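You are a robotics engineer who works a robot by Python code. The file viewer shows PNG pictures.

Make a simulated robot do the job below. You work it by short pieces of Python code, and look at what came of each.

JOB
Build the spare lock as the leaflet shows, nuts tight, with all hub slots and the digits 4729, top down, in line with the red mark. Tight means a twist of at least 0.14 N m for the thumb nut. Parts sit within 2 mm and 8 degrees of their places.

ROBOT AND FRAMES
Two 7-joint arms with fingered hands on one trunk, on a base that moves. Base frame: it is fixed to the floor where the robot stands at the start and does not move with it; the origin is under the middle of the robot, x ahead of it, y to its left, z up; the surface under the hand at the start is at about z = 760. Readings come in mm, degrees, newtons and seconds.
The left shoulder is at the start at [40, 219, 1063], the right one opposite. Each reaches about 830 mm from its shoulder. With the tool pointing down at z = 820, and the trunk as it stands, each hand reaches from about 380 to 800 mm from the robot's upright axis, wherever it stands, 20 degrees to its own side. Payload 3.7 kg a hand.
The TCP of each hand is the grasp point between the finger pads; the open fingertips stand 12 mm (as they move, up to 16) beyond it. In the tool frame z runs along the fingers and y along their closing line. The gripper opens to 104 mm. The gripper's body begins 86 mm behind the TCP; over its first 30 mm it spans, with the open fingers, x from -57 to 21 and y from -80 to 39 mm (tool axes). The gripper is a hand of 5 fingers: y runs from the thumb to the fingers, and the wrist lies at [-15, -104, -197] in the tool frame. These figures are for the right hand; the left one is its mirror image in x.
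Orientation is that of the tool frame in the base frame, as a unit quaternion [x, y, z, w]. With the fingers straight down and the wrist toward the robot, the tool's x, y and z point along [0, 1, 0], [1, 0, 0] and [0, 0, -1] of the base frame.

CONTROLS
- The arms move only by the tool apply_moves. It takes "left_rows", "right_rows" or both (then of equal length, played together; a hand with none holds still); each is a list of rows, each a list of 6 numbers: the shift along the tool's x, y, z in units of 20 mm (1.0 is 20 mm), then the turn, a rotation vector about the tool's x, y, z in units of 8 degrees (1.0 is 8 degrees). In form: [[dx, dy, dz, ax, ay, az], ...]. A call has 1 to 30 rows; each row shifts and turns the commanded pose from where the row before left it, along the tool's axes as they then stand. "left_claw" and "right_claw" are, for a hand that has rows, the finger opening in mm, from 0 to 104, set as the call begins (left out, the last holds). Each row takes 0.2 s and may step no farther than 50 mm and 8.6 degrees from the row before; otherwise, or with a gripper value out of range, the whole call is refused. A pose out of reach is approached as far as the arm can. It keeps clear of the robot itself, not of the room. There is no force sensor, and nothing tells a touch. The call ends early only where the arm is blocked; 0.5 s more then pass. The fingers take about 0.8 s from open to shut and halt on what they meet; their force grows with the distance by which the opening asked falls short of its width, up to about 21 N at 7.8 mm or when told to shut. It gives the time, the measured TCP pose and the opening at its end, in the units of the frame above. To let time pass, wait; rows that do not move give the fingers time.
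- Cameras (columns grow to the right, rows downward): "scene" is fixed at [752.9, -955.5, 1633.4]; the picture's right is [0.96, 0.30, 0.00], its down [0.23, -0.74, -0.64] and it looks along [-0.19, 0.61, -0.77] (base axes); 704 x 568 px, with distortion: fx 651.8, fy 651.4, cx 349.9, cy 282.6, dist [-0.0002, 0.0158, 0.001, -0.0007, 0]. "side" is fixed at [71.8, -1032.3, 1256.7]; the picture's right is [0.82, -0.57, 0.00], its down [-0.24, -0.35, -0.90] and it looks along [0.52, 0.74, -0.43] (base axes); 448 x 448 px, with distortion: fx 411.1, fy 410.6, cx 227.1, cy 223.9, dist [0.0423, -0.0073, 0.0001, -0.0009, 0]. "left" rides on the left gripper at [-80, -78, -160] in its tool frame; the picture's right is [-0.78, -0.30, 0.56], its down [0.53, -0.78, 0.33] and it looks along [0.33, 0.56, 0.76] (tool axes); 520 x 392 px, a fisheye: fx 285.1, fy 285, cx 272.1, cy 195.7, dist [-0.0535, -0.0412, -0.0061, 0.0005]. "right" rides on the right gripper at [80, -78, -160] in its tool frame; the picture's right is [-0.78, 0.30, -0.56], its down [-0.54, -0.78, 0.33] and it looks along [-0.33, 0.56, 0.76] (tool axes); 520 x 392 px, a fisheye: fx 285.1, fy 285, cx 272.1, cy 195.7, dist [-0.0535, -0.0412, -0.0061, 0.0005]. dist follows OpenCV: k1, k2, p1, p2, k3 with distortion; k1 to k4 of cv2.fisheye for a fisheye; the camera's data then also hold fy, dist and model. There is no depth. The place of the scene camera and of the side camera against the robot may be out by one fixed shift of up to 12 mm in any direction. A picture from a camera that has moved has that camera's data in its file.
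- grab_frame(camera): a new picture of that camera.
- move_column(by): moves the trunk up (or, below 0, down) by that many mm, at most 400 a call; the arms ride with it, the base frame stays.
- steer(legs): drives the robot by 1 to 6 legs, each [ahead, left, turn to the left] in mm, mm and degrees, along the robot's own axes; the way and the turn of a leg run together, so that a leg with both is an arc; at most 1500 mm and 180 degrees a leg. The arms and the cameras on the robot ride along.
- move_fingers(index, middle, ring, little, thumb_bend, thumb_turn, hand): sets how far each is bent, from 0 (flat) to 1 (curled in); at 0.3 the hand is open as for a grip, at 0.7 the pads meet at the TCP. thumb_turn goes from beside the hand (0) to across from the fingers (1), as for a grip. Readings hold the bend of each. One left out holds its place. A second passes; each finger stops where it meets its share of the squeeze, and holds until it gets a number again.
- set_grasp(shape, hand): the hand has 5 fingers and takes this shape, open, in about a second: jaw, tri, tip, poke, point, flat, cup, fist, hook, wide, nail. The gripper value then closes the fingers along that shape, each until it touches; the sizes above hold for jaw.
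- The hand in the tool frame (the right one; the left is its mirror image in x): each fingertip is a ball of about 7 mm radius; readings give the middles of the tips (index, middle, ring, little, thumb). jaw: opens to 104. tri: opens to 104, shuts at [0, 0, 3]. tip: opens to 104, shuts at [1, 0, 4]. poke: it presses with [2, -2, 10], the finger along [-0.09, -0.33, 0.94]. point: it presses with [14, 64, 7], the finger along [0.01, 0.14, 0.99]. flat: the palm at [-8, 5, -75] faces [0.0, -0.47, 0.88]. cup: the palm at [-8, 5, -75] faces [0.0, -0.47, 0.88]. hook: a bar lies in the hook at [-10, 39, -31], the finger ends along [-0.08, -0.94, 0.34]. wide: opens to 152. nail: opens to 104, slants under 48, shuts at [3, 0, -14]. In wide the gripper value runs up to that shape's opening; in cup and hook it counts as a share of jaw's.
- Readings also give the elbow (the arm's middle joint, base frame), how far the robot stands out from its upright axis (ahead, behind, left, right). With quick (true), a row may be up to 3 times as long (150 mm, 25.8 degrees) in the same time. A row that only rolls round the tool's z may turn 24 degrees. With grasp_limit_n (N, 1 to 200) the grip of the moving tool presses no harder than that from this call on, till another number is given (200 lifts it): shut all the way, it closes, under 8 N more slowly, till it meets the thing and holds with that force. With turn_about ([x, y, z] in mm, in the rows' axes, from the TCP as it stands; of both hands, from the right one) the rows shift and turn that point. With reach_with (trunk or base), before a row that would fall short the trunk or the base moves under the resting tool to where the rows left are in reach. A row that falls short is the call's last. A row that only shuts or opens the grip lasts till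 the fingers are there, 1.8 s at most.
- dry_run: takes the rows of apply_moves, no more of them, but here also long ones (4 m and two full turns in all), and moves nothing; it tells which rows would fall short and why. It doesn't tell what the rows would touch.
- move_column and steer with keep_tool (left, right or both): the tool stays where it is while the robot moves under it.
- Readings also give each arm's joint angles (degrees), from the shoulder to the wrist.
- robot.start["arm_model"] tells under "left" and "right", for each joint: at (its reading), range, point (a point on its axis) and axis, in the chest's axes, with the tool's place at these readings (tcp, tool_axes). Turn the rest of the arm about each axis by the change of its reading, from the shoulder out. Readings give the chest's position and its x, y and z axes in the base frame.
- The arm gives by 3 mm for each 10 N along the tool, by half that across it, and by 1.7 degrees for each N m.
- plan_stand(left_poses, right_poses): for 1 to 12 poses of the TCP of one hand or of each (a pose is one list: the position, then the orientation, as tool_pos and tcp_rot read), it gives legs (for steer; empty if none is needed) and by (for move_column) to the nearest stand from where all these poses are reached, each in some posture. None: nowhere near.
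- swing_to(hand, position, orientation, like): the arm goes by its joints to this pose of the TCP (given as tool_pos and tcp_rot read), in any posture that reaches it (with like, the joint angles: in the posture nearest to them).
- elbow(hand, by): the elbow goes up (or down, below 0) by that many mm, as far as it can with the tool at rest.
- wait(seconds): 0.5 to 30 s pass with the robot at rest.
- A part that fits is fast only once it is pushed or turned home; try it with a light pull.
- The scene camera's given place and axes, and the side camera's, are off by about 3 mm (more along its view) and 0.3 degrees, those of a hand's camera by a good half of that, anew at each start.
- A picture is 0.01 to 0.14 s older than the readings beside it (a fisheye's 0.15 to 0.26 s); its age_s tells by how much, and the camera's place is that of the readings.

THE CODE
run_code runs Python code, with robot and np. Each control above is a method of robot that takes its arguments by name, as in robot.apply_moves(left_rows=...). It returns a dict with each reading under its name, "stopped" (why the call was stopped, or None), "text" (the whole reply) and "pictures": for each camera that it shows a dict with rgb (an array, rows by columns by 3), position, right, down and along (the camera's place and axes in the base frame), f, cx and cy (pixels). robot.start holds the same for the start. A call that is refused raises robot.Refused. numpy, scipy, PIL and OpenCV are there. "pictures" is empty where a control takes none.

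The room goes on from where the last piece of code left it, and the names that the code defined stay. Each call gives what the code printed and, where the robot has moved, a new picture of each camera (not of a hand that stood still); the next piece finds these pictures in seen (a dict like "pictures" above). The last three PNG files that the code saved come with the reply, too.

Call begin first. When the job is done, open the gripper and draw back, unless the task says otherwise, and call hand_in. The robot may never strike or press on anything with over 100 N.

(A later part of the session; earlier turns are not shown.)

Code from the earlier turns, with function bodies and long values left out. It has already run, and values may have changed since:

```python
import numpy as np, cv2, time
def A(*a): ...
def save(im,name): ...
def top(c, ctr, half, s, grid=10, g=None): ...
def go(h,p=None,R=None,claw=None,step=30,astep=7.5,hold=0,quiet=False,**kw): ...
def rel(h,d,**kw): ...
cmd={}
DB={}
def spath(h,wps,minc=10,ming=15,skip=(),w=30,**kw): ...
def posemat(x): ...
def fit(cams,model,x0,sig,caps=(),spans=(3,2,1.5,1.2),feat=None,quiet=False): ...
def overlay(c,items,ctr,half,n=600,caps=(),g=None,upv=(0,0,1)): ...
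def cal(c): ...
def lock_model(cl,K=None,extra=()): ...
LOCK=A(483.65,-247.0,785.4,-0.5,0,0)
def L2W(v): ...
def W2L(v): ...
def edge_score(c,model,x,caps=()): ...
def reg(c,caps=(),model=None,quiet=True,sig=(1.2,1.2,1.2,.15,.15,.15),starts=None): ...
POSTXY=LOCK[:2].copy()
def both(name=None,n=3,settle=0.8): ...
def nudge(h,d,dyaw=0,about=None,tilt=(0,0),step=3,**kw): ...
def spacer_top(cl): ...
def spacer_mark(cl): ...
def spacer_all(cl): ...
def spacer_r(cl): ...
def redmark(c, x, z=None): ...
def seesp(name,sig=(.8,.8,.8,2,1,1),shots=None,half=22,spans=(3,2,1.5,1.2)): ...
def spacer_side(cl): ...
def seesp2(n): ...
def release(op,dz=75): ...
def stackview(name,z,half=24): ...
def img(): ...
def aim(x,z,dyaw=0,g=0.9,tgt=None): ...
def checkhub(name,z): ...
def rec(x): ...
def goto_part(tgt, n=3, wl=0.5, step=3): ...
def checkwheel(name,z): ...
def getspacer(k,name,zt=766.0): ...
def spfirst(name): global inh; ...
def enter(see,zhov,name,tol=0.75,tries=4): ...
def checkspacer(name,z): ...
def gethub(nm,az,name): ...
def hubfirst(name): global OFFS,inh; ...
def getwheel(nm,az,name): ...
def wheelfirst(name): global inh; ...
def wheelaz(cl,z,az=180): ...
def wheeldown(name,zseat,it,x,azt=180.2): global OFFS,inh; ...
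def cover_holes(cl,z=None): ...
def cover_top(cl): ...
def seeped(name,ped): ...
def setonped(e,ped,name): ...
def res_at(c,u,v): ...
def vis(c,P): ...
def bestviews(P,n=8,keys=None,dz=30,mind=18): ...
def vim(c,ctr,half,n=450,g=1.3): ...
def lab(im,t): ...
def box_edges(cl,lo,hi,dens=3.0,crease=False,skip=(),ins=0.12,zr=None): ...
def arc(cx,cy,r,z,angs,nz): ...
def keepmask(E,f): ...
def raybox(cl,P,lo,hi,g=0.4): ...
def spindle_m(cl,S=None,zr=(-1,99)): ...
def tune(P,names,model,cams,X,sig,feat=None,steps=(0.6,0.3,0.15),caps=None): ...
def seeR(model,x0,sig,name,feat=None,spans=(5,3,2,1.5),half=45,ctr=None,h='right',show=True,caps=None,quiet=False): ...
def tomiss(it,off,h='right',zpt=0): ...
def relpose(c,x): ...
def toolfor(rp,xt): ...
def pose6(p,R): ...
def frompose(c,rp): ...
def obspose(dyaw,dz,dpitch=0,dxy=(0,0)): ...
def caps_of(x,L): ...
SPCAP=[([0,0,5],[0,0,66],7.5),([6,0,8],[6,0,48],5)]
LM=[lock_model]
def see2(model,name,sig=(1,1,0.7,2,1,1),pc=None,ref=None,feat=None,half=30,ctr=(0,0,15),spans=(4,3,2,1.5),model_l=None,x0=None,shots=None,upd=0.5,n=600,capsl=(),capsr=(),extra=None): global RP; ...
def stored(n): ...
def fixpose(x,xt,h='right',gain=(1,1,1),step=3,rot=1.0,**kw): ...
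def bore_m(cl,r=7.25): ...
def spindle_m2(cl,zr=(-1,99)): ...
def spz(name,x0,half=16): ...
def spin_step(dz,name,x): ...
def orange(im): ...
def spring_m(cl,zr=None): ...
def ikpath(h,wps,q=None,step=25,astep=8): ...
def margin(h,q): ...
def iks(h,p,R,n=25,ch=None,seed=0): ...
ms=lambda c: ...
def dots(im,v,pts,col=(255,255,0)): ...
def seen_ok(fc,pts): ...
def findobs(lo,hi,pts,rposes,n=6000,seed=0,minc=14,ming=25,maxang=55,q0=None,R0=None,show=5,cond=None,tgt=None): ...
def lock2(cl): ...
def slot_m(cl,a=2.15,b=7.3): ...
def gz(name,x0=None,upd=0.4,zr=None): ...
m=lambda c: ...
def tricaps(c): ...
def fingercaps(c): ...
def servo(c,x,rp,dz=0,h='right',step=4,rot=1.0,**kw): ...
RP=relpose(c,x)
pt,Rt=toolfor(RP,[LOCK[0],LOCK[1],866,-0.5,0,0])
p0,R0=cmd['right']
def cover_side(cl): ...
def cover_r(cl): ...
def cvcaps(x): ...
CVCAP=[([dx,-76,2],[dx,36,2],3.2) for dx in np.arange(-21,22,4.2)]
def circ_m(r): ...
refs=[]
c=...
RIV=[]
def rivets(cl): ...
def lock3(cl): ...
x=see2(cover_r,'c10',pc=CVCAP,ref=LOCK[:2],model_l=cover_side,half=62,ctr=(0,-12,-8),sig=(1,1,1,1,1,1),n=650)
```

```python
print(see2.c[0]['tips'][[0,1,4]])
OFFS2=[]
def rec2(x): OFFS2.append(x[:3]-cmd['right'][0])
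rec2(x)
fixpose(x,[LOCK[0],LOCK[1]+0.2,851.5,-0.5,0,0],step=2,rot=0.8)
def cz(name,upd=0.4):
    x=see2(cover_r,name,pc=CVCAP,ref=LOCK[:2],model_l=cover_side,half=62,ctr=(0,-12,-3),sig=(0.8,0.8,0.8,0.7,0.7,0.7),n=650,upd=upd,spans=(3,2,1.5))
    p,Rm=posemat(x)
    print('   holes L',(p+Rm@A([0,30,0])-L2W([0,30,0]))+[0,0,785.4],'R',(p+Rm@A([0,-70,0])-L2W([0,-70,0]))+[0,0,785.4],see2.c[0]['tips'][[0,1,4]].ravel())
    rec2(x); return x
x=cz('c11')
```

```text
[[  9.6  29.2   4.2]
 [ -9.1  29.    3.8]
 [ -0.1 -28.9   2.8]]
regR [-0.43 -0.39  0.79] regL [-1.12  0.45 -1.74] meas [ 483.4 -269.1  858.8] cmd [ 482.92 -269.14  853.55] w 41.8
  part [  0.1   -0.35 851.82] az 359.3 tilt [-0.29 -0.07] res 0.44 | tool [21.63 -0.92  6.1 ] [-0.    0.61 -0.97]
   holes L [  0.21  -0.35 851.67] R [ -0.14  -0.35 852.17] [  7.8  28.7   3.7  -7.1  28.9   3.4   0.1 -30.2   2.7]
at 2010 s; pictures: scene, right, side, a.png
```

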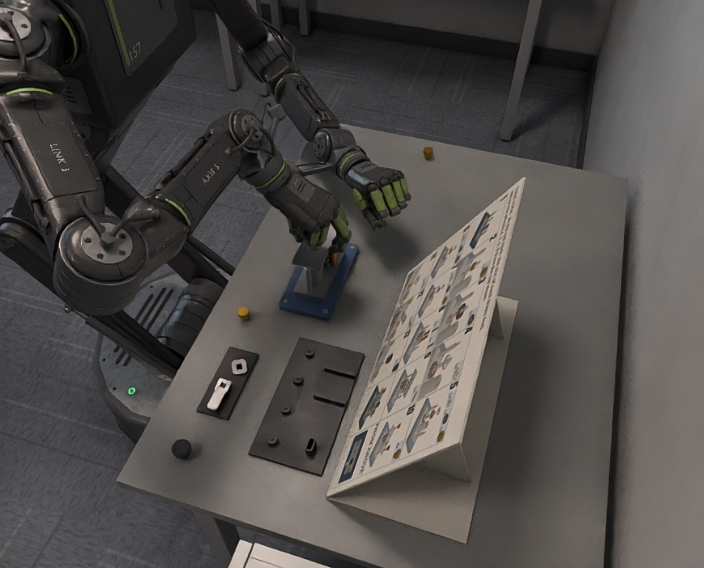

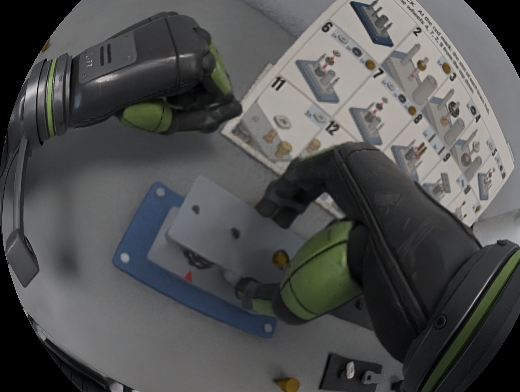

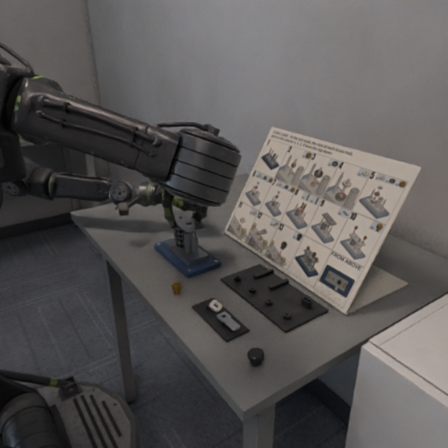

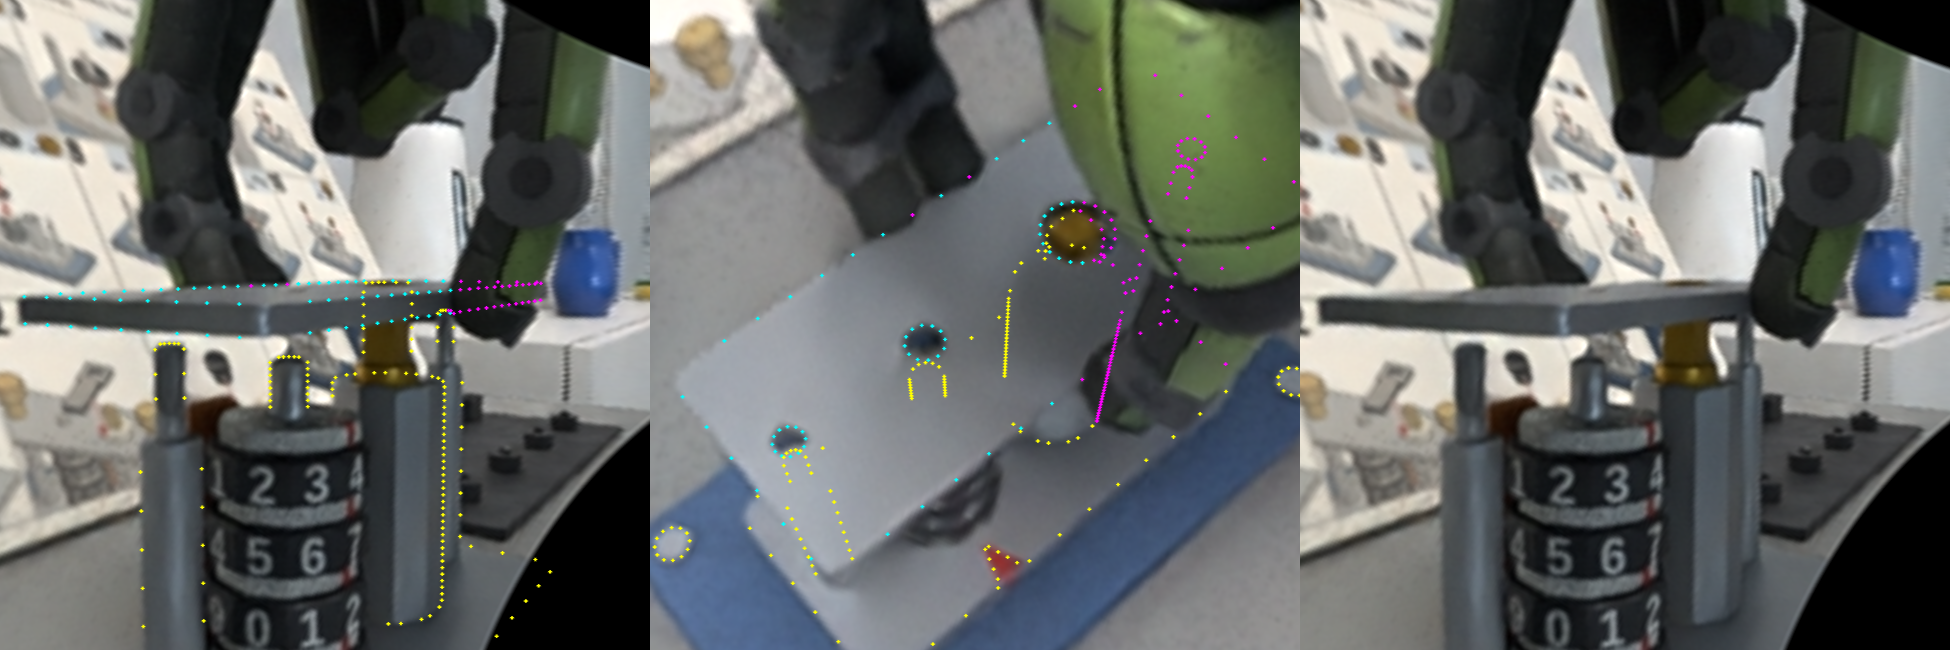

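```python
nudge('right',[0,0.2,-5.3],step=1.1)
x=cz('c12',upd=0.2)
```

```text
regR [-0.77  0.42 -0.03] regL [-1.03  0.3  -1.94] meas [ 482.6 -269.2  851.7] cmd [ 482.92 -268.94  848.25] w 41.9
  part [ -0.37  -0.59 846.32] az 359.2 tilt [-0.43 -0.14] res 0.46 | tool [21.47 -1.08  5.95] [-0.12  0.64 -1.19]
   holes L [ -0.22  -0.6  846.09] R [ -0.74  -0.59 846.84] [  8.6  28.7   4.   -8.7  29.6   3.9   0.1 -30.2   2.7]
at 2013 s; pictures: scene, right, side, a.png
```

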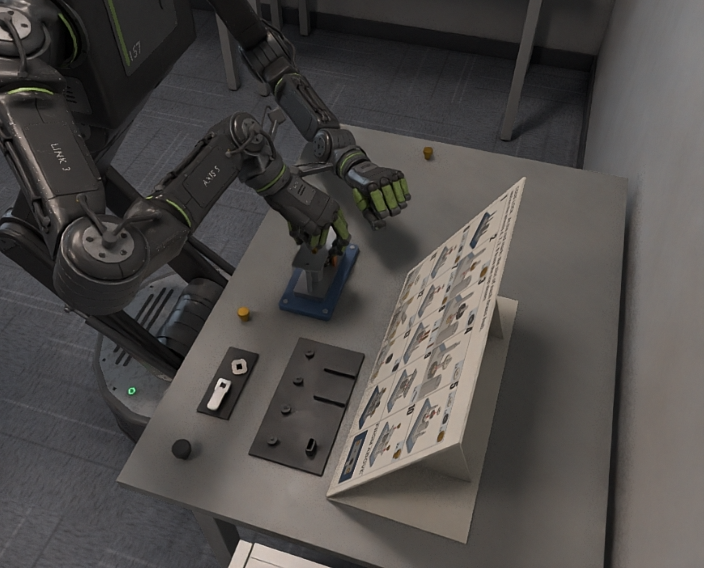

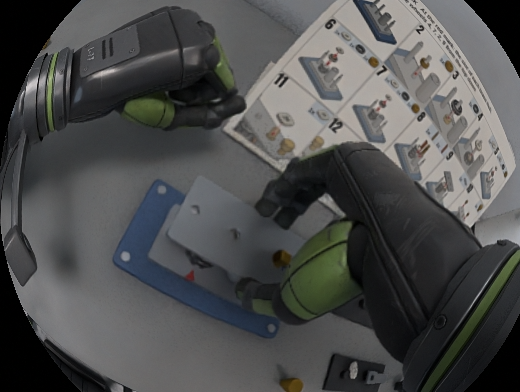

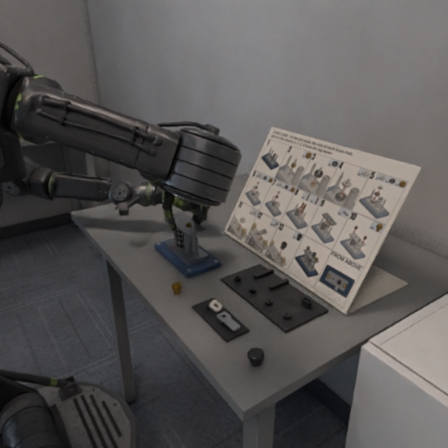

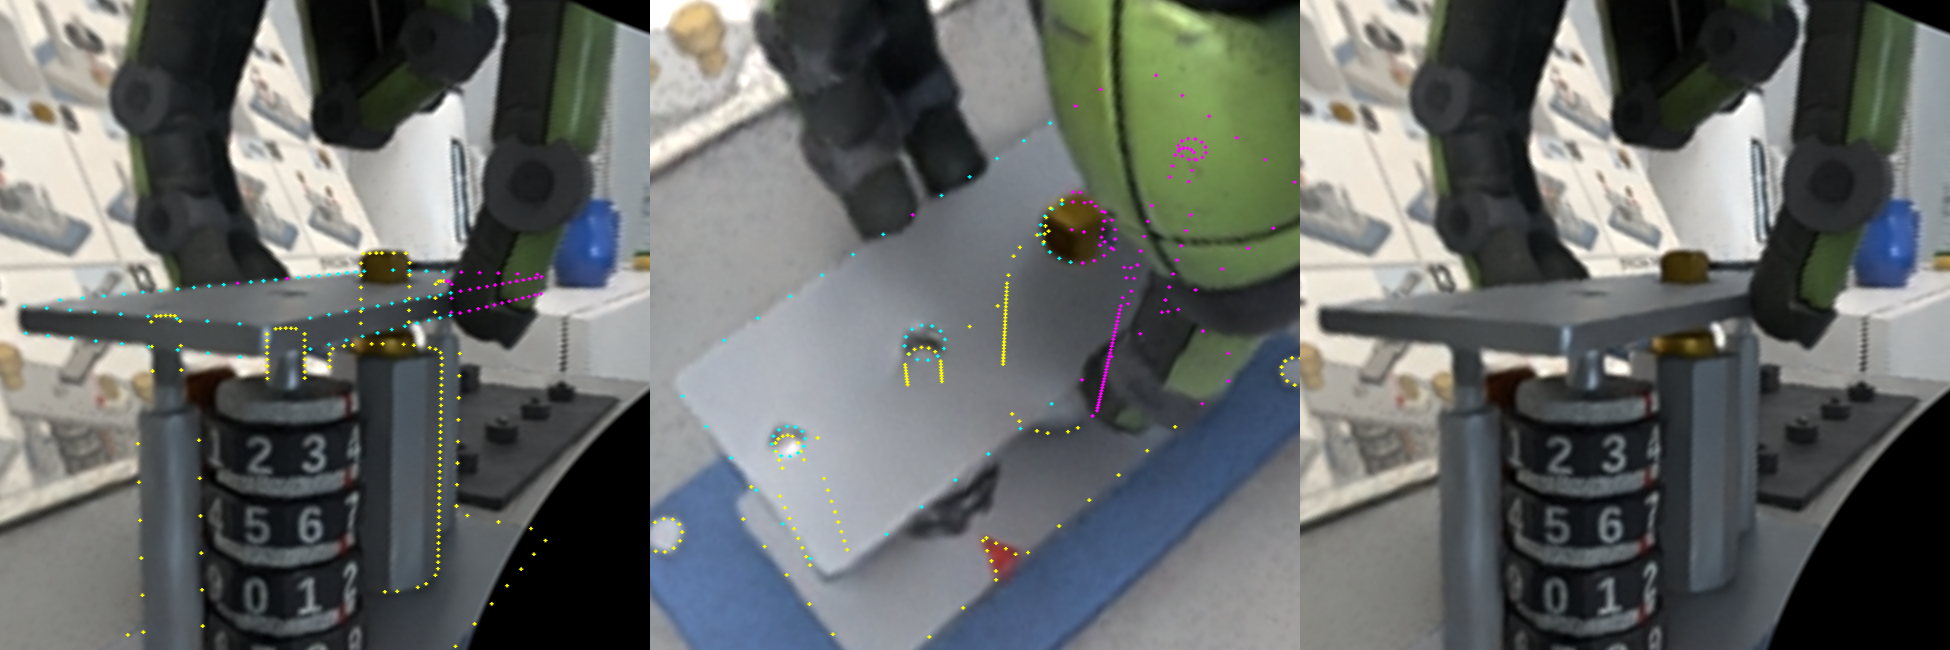

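```python
nudge('right',[0.35,0.45,-0.7],0.15,about=RP[0],step=1.0)
nudge('right',[0,0,-4.3],step=1.1)
x=cz('c13',upd=0.2)
```

```text
regR [-1.24 -0.22 -0.07] regL [-1.03  0.37 -1.87] meas [ 482.5 -269.1  847.1] cmd [ 483.32 -268.48  843.25] w 41.9
  part [ -0.75  -0.8  841.  ] az 0.7 tilt [ 0.52 -0.4 ] res 0.55 | tool [20.68 -1.38  6.38] [ 0.87  0.31 -0.22]
   holes L [ -1.35  -0.8  841.27] R [  0.67  -0.8  840.37] [  8.6  28.7   4.   -8.7  29.6   3.9   0.1 -30.2   2.7]
at 2016 s; pictures: scene, right, side, a.png
```

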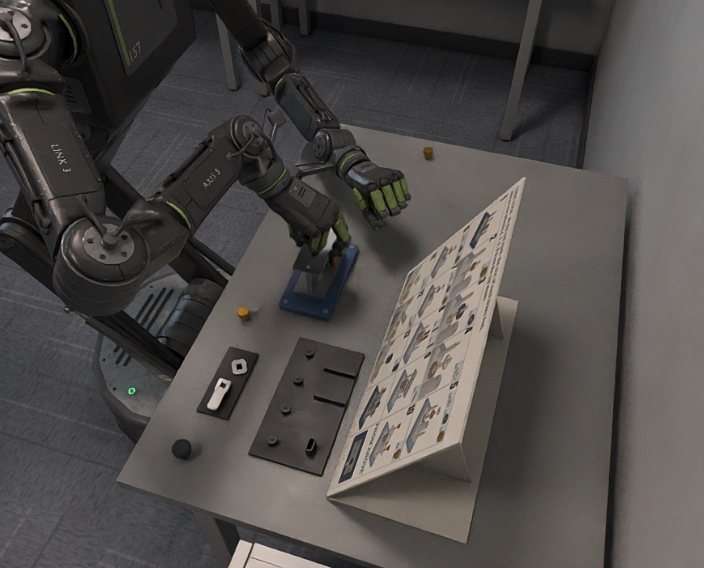

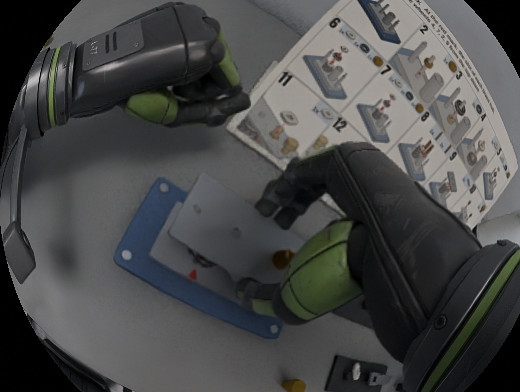

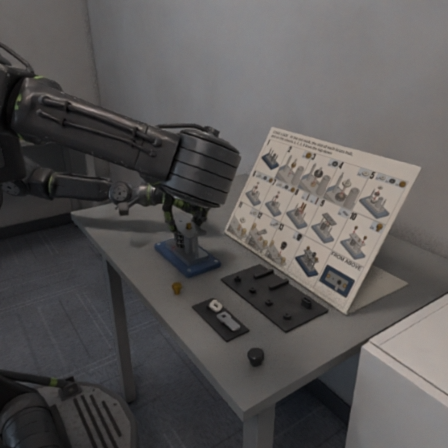

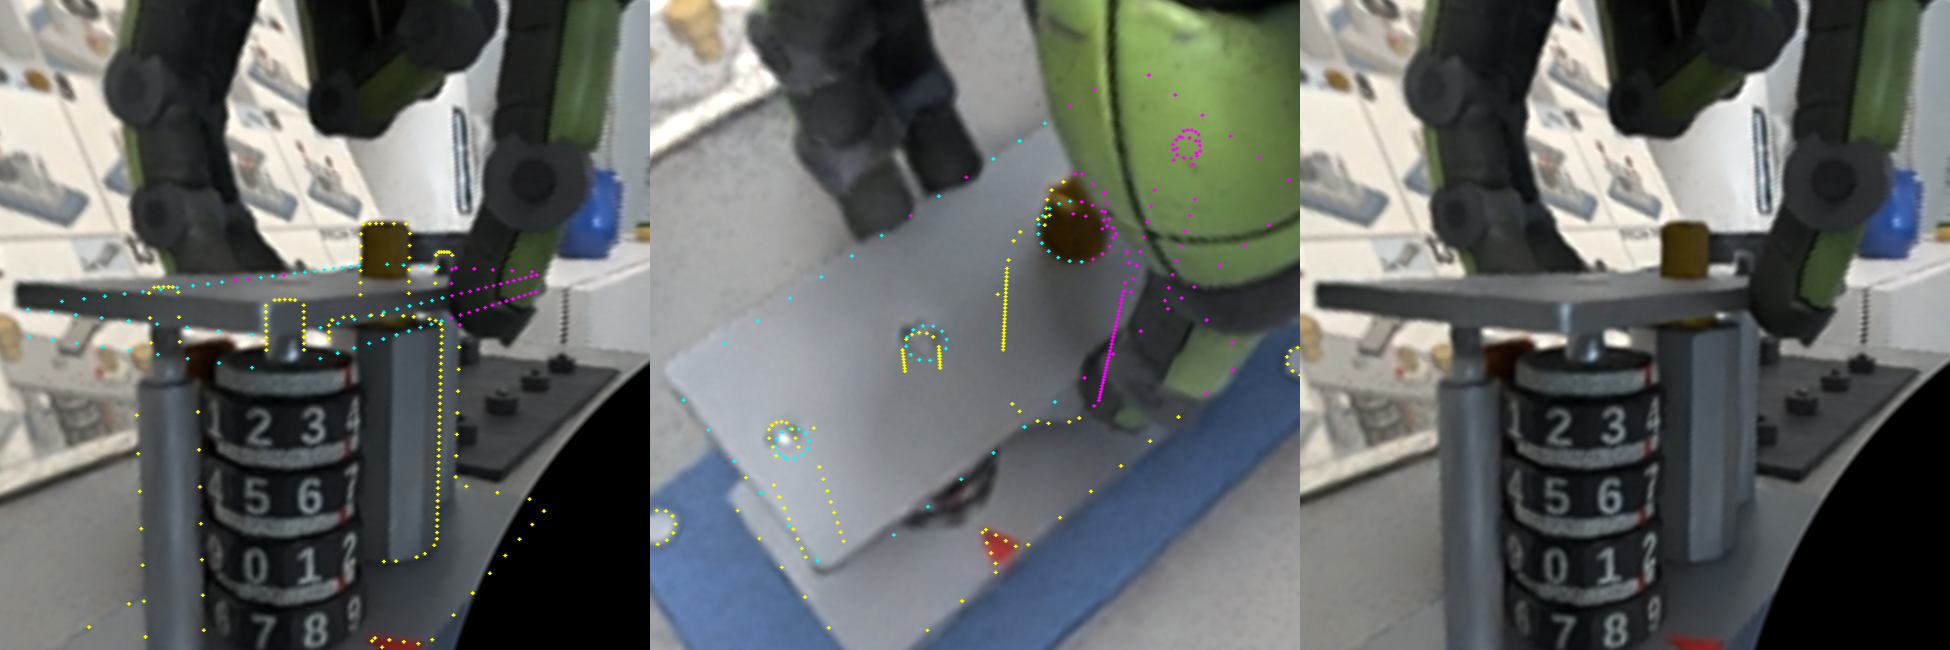

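```python
def czbest(name,x0,tilts=(0,1.5,3,4.5),shots=None):
    import io,contextlib
    shots=shots or stored(name); best=None
    for t in tilts:
        xx=x0.copy(); xx[4]=t; xx[2]=x0[2]+np.radians(t-x0[4])*22
        with contextlib.redirect_stdout(io.StringIO()):
            x=see2(cover_r,name,pc=CVCAP,ref=LOCK[:2],model_l=cover_side,sig=(0.8,0.8,1.2,0.7,1.2,1.2),upd=0,spans=(4,3,2,1.5),shots=shots,x0=xx)
        s=edge_score(see2.c[0],cover_r,x)+edge_score(see2.c[1],cover_side,x)
        if best is None or s>best[0]: best=(s,x)
    x=see2(cover_r,name,pc=CVCAP,ref=LOCK[:2],model_l=cover_side,half=62,ctr=(0,-12,-3),sig=(0.8,0.8,1.2,0.7,1.2,1.2),n=650,upd=0,spans=(2,1.5),shots=shots,x0=best[1])
    p,Rm=posemat(x)
    print('   holes L',(p+Rm@A([0,30,0])-L2W([0,30,0]))+[0,0,785.4],'sp',(p+Rm@A([0,-38,0])-L2W([0,-38,0]))+[0,0,785.4],'R',(p+Rm@A([0,-70,0])-L2W([0,-70,0]))+[0,0,785.4])
    return x
x=czbest('c13',A([LOCK[0],LOCK[1],841.2,-0.5,0,0]))
cr,cl=see2.c; i0=img()
a=[overlay(cr,[],A([*POSTXY,846]),12,650),overlay(cr,[(cover_r,x),(lock3,LOCK,(255,255,0))],A([*POSTXY,846]),12,650),overlay(cl,[],A([*POSTXY,843]),20,650)]
save(np.vstack([i0,np.hstack(a)]),'a.png')
```

```text
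regR [-1.24 -0.23 -0.07] regL [-1.11  0.46 -1.75] meas [ 482.5 -269.1  847.1] cmd [ 483.32 -268.48  843.25] w 41.9
  part [ -0.29  -0.14 843.04] az 359.5 tilt [ 3.33 -0.16] res 0.50 | tool [21.37 -0.9   4.36] [-0.28  0.56  2.59]
   holes L [ -0.31  -0.19 844.78] sp [ -0.26  -0.07 840.83] R [ -0.24  -0.02 838.97]
at 2016 s; pictures: a.png
```

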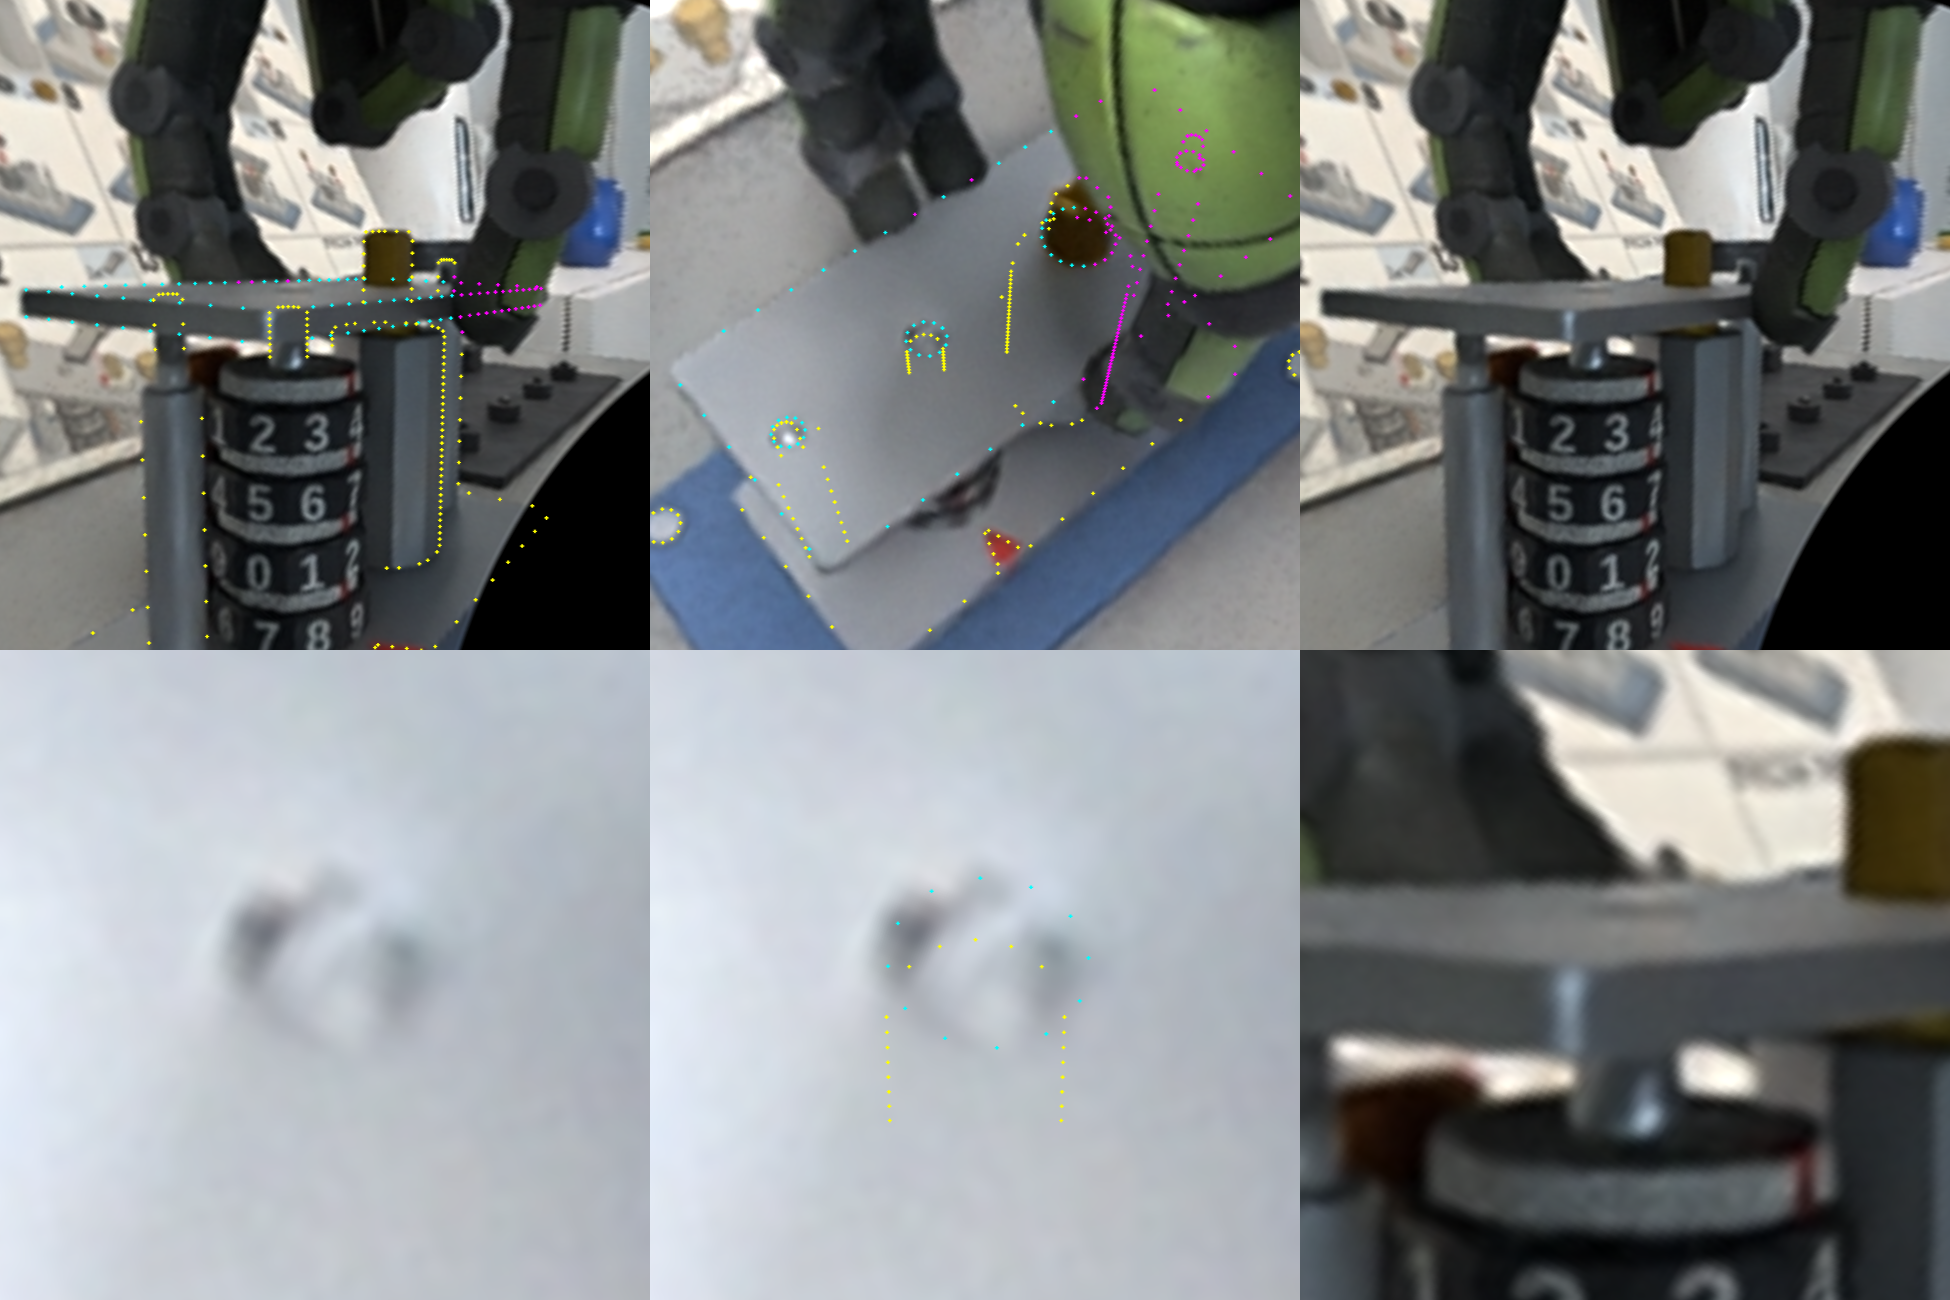

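```python
nudge('right',[0.35,0.2,1.5],step=1.0)
both('c14')
x=czbest('c14',A([LOCK[0],LOCK[1],843,-0.5,2,0]),tilts=(-0.5,1,2.5,3.5))
```

```text
regR [-1.21 -0.23 -0.07] regL [-1.13  0.41 -1.75] meas [ 482.5 -269.1  847.2] cmd [ 483.67 -268.28  844.75] w 41.9
  part [ -0.39  -0.18 843.04] az 359.6 tilt [ 3.29 -0.11] res 0.48 | tool [21.34 -0.96  4.4 ] [-0.21  0.63  2.52]
   holes L [ -0.46  -0.23 844.76] sp [ -0.31  -0.12 840.86] R [ -0.25  -0.06 839.02]
at 2017 s; pictures: scene, side, a.png
```

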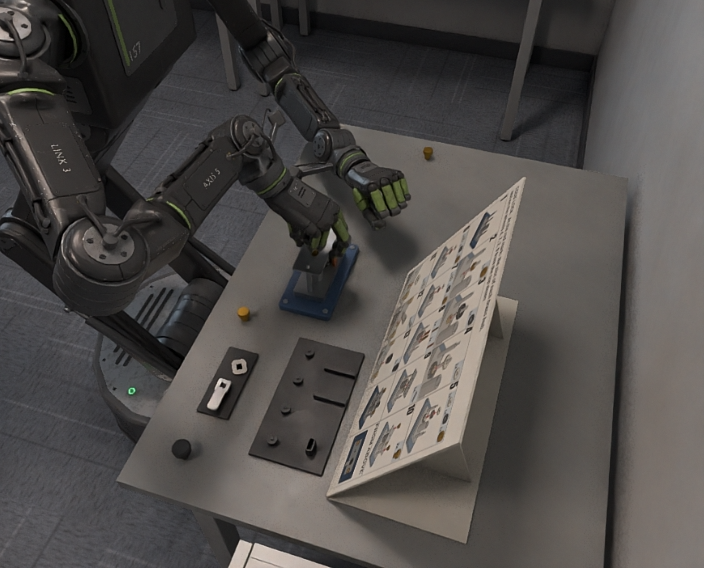

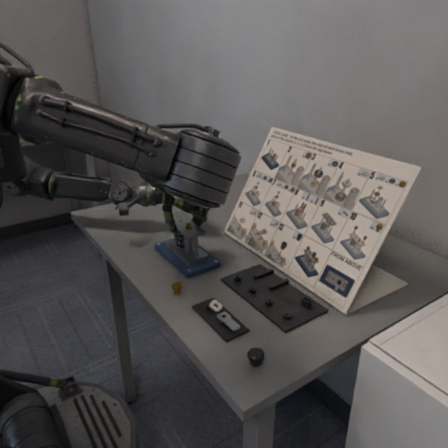

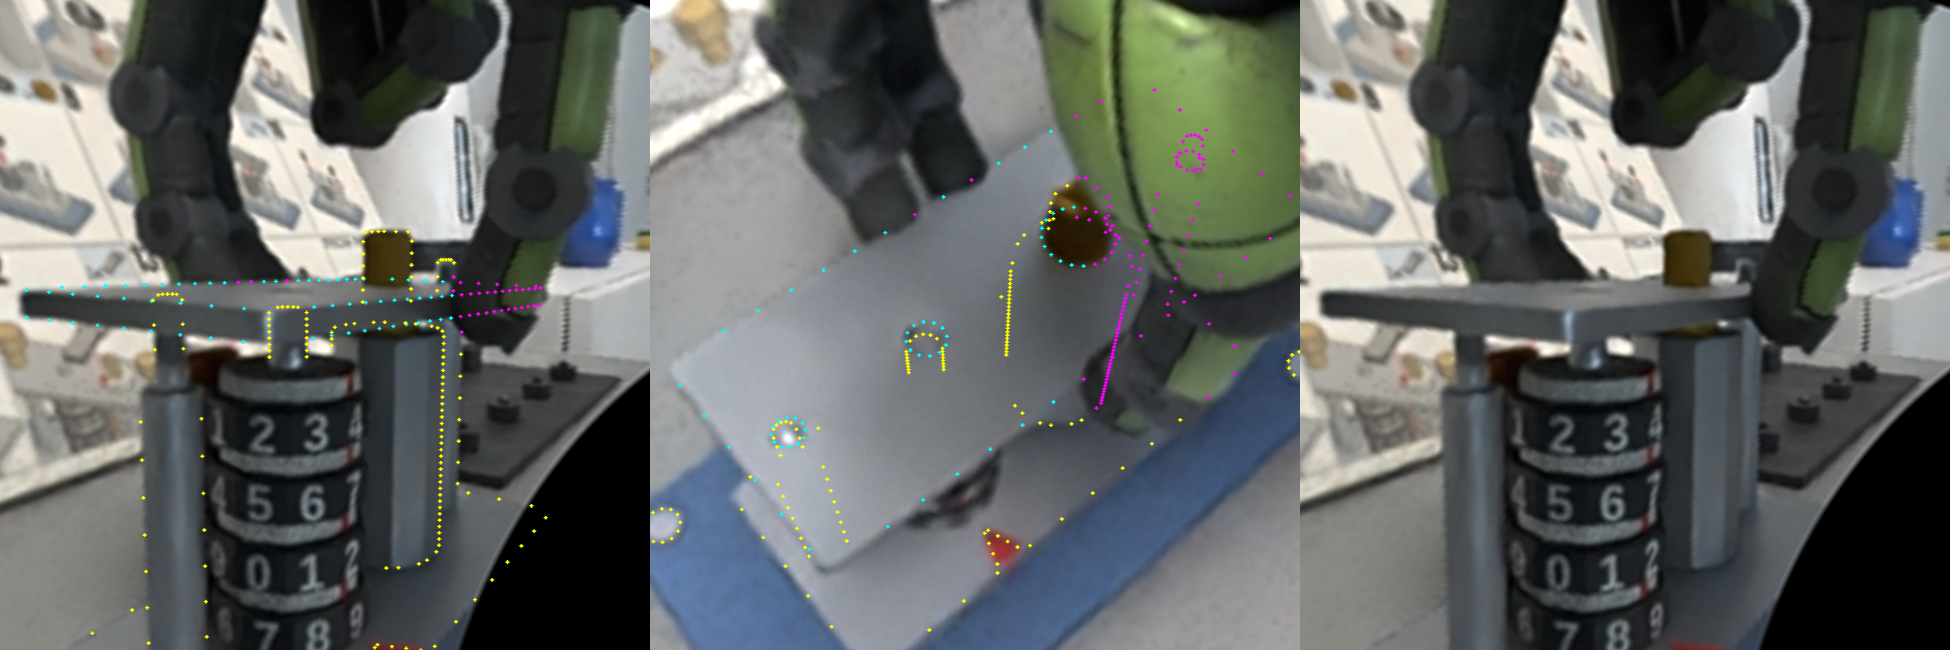

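```python
RP=relpose(see2.c[0],x)
nudge('right',[0.2,0.1,-0.6],0,about=RP[0],tilt=(-3.2,0),step=1.0)
both('c15')
x=czbest('c15',A([LOCK[0],LOCK[1],842.5,-0.5,0,0]),tilts=(-1.5,0,1.5,3))
```

```text
regR [-0.67  0.93 -0.25] regL [-0.35  0.2  -0.63] meas [ 484.4 -267.3  848. ] cmd [ 483.87 -267.92  845.34] w 41.9
  part [  0.15   0.06 841.36] az 0.4 tilt [-3.24 -0.01] res 0.39 | tool [21.29 -1.41  6.  ] [ 0.67  0.58 -0.93]
   holes L [ -0.34   0.02 839.66] sp [  0.76   0.12 843.51] R [  1.27   0.18 845.32]
at 2019 s; pictures: scene, right, side, a.png
```

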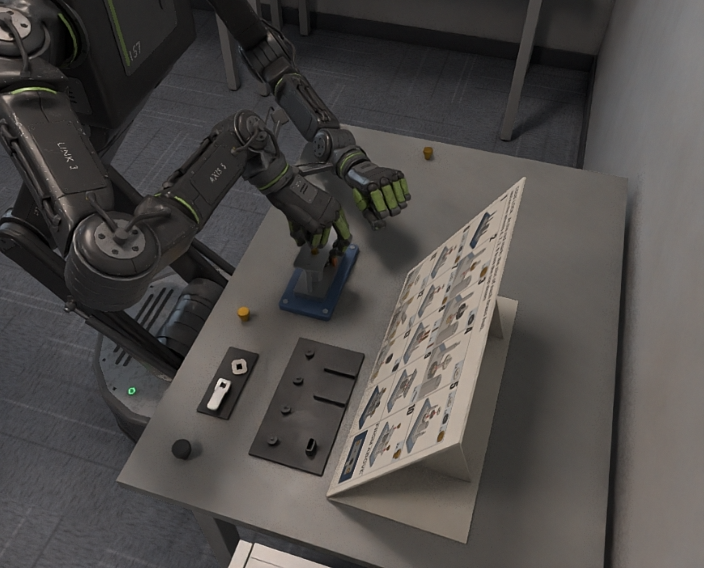

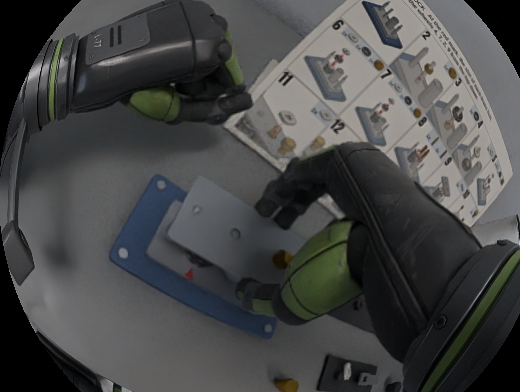

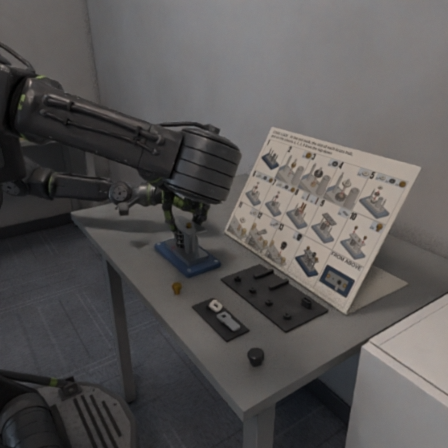

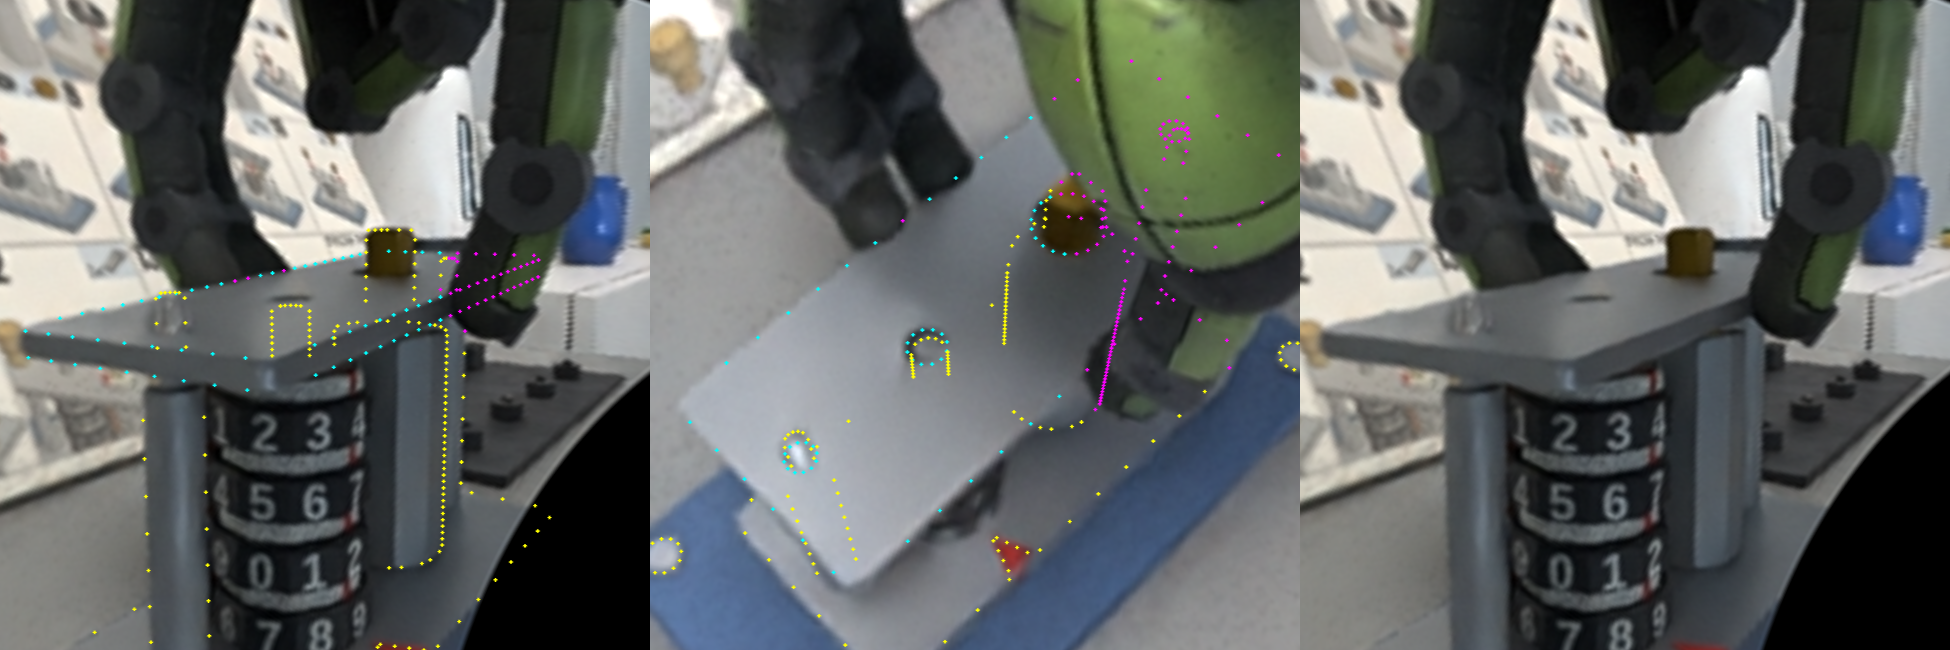

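```python
RP=relpose(see2.c[0],x)
nudge('right',[-0.1,0,-0.8],-0.5,about=RP[0],tilt=(3.1,0),step=1.0)
both('c16')
x=czbest('c16',A([LOCK[0],LOCK[1],840.5,-0.5,0,0]),tilts=(-1.5,0,1.5))
```

```text
regR [-0.23 -0.08 -0.31] regL [-0.42  0.25 -0.51] meas [ 485.6 -269.2  844.4] cmd [ 483.59 -268.27  843.39] w 41.7
  part [  0.37  -0.27 839.91] az 359.9 tilt [-0.31 -0.23] res 0.49 | tool [21.2  -1.42  6.18] [ 0.68  0.45 -1.06]
   holes L [  0.14  -0.26 839.75] sp [  0.65  -0.27 840.12] R [  0.88  -0.27 840.29]
at 2021 s; pictures: scene, right, side, a.png
```

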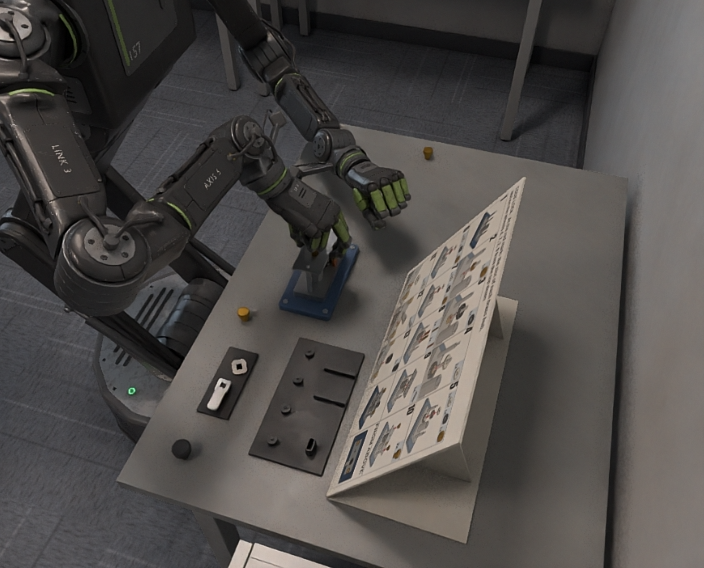

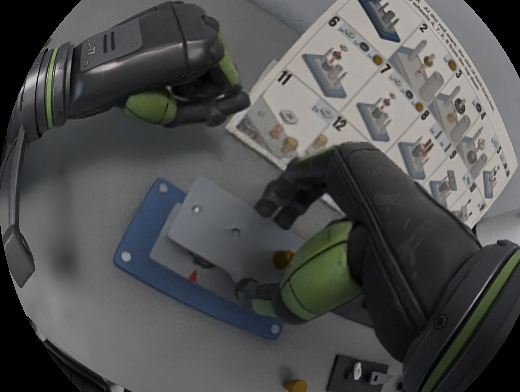

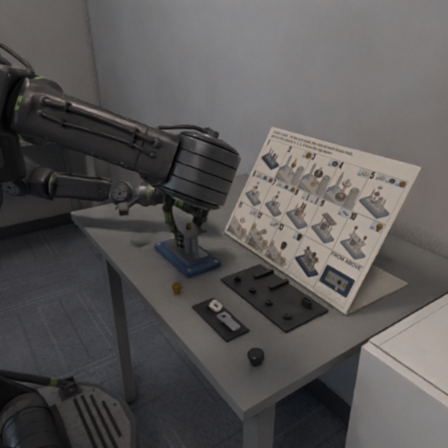

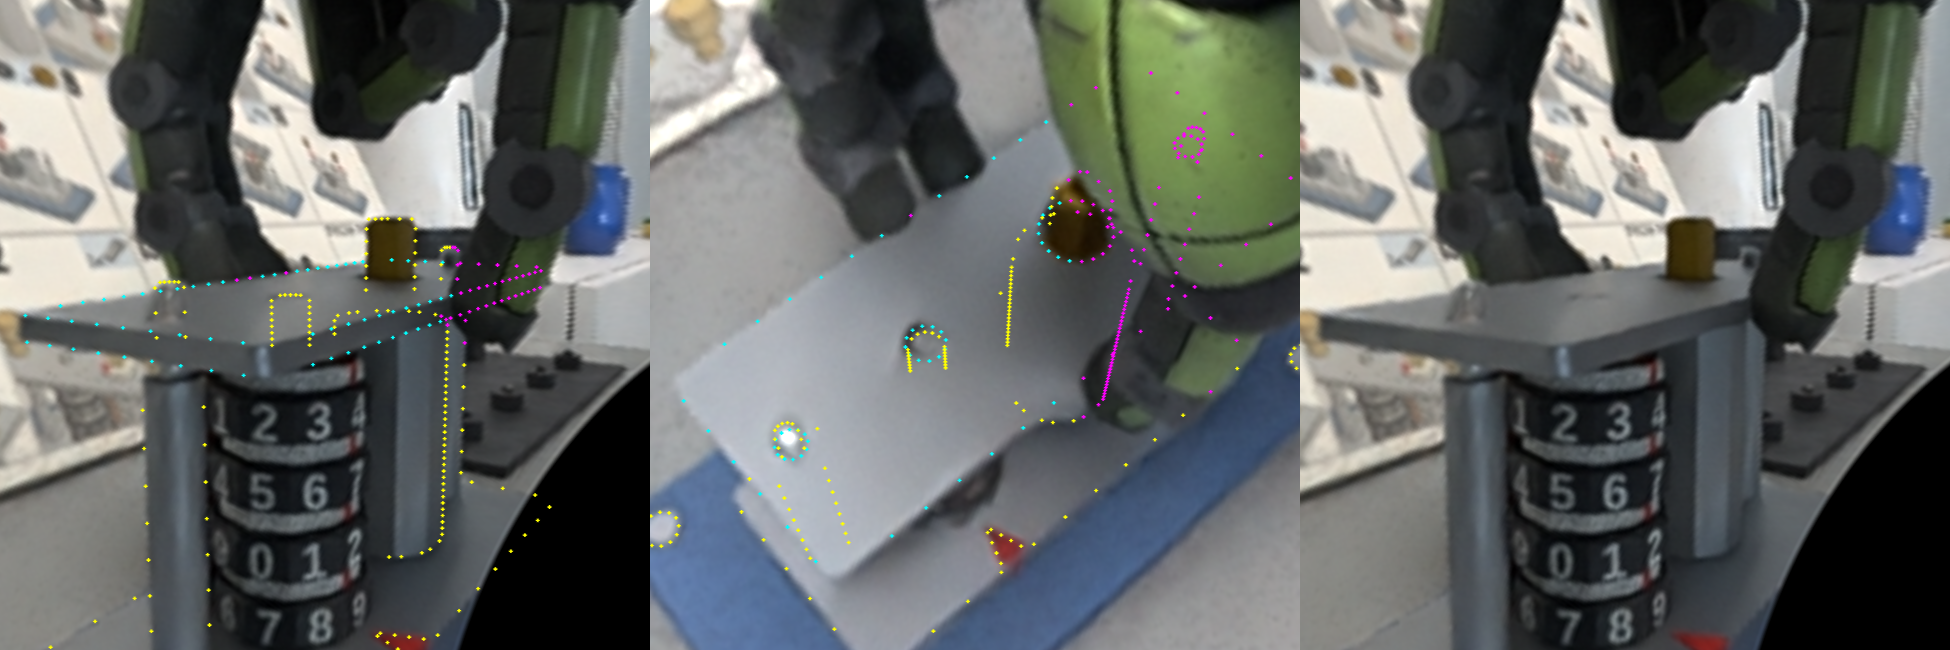

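```python
RP=relpose(see2.c[0],x)
nudge('right',[-0.35,0.25,-0.3],-0.45,about=RP[0],step=1.0)
nudge('right',[0,0,-3.5],step=1.0)
both('c17')
x=czbest('c17',A([LOCK[0],LOCK[1],836.5,-0.5,0,0]),tilts=(-4,-2,0,1.5))
```

```text
regR [-0.09  0.04 -0.29] regL [-0.52  0.44 -0.32] meas [ 484.1 -267.6  841.5] cmd [ 483.07 -268.03  839.59] w 41.5
  part [  0.34  -0.18 835.56] az 359.3 tilt [-0.41 -0.45] res 0.46 | tool [21.18 -1.23  6.61] [ 0.5   0.25 -1.11]
   holes L [  0.46  -0.18 835.35] sp [  0.2   -0.18 835.83] R [  0.07  -0.17 836.05]
at 2024 s; pictures: scene, right, side, a.png
```

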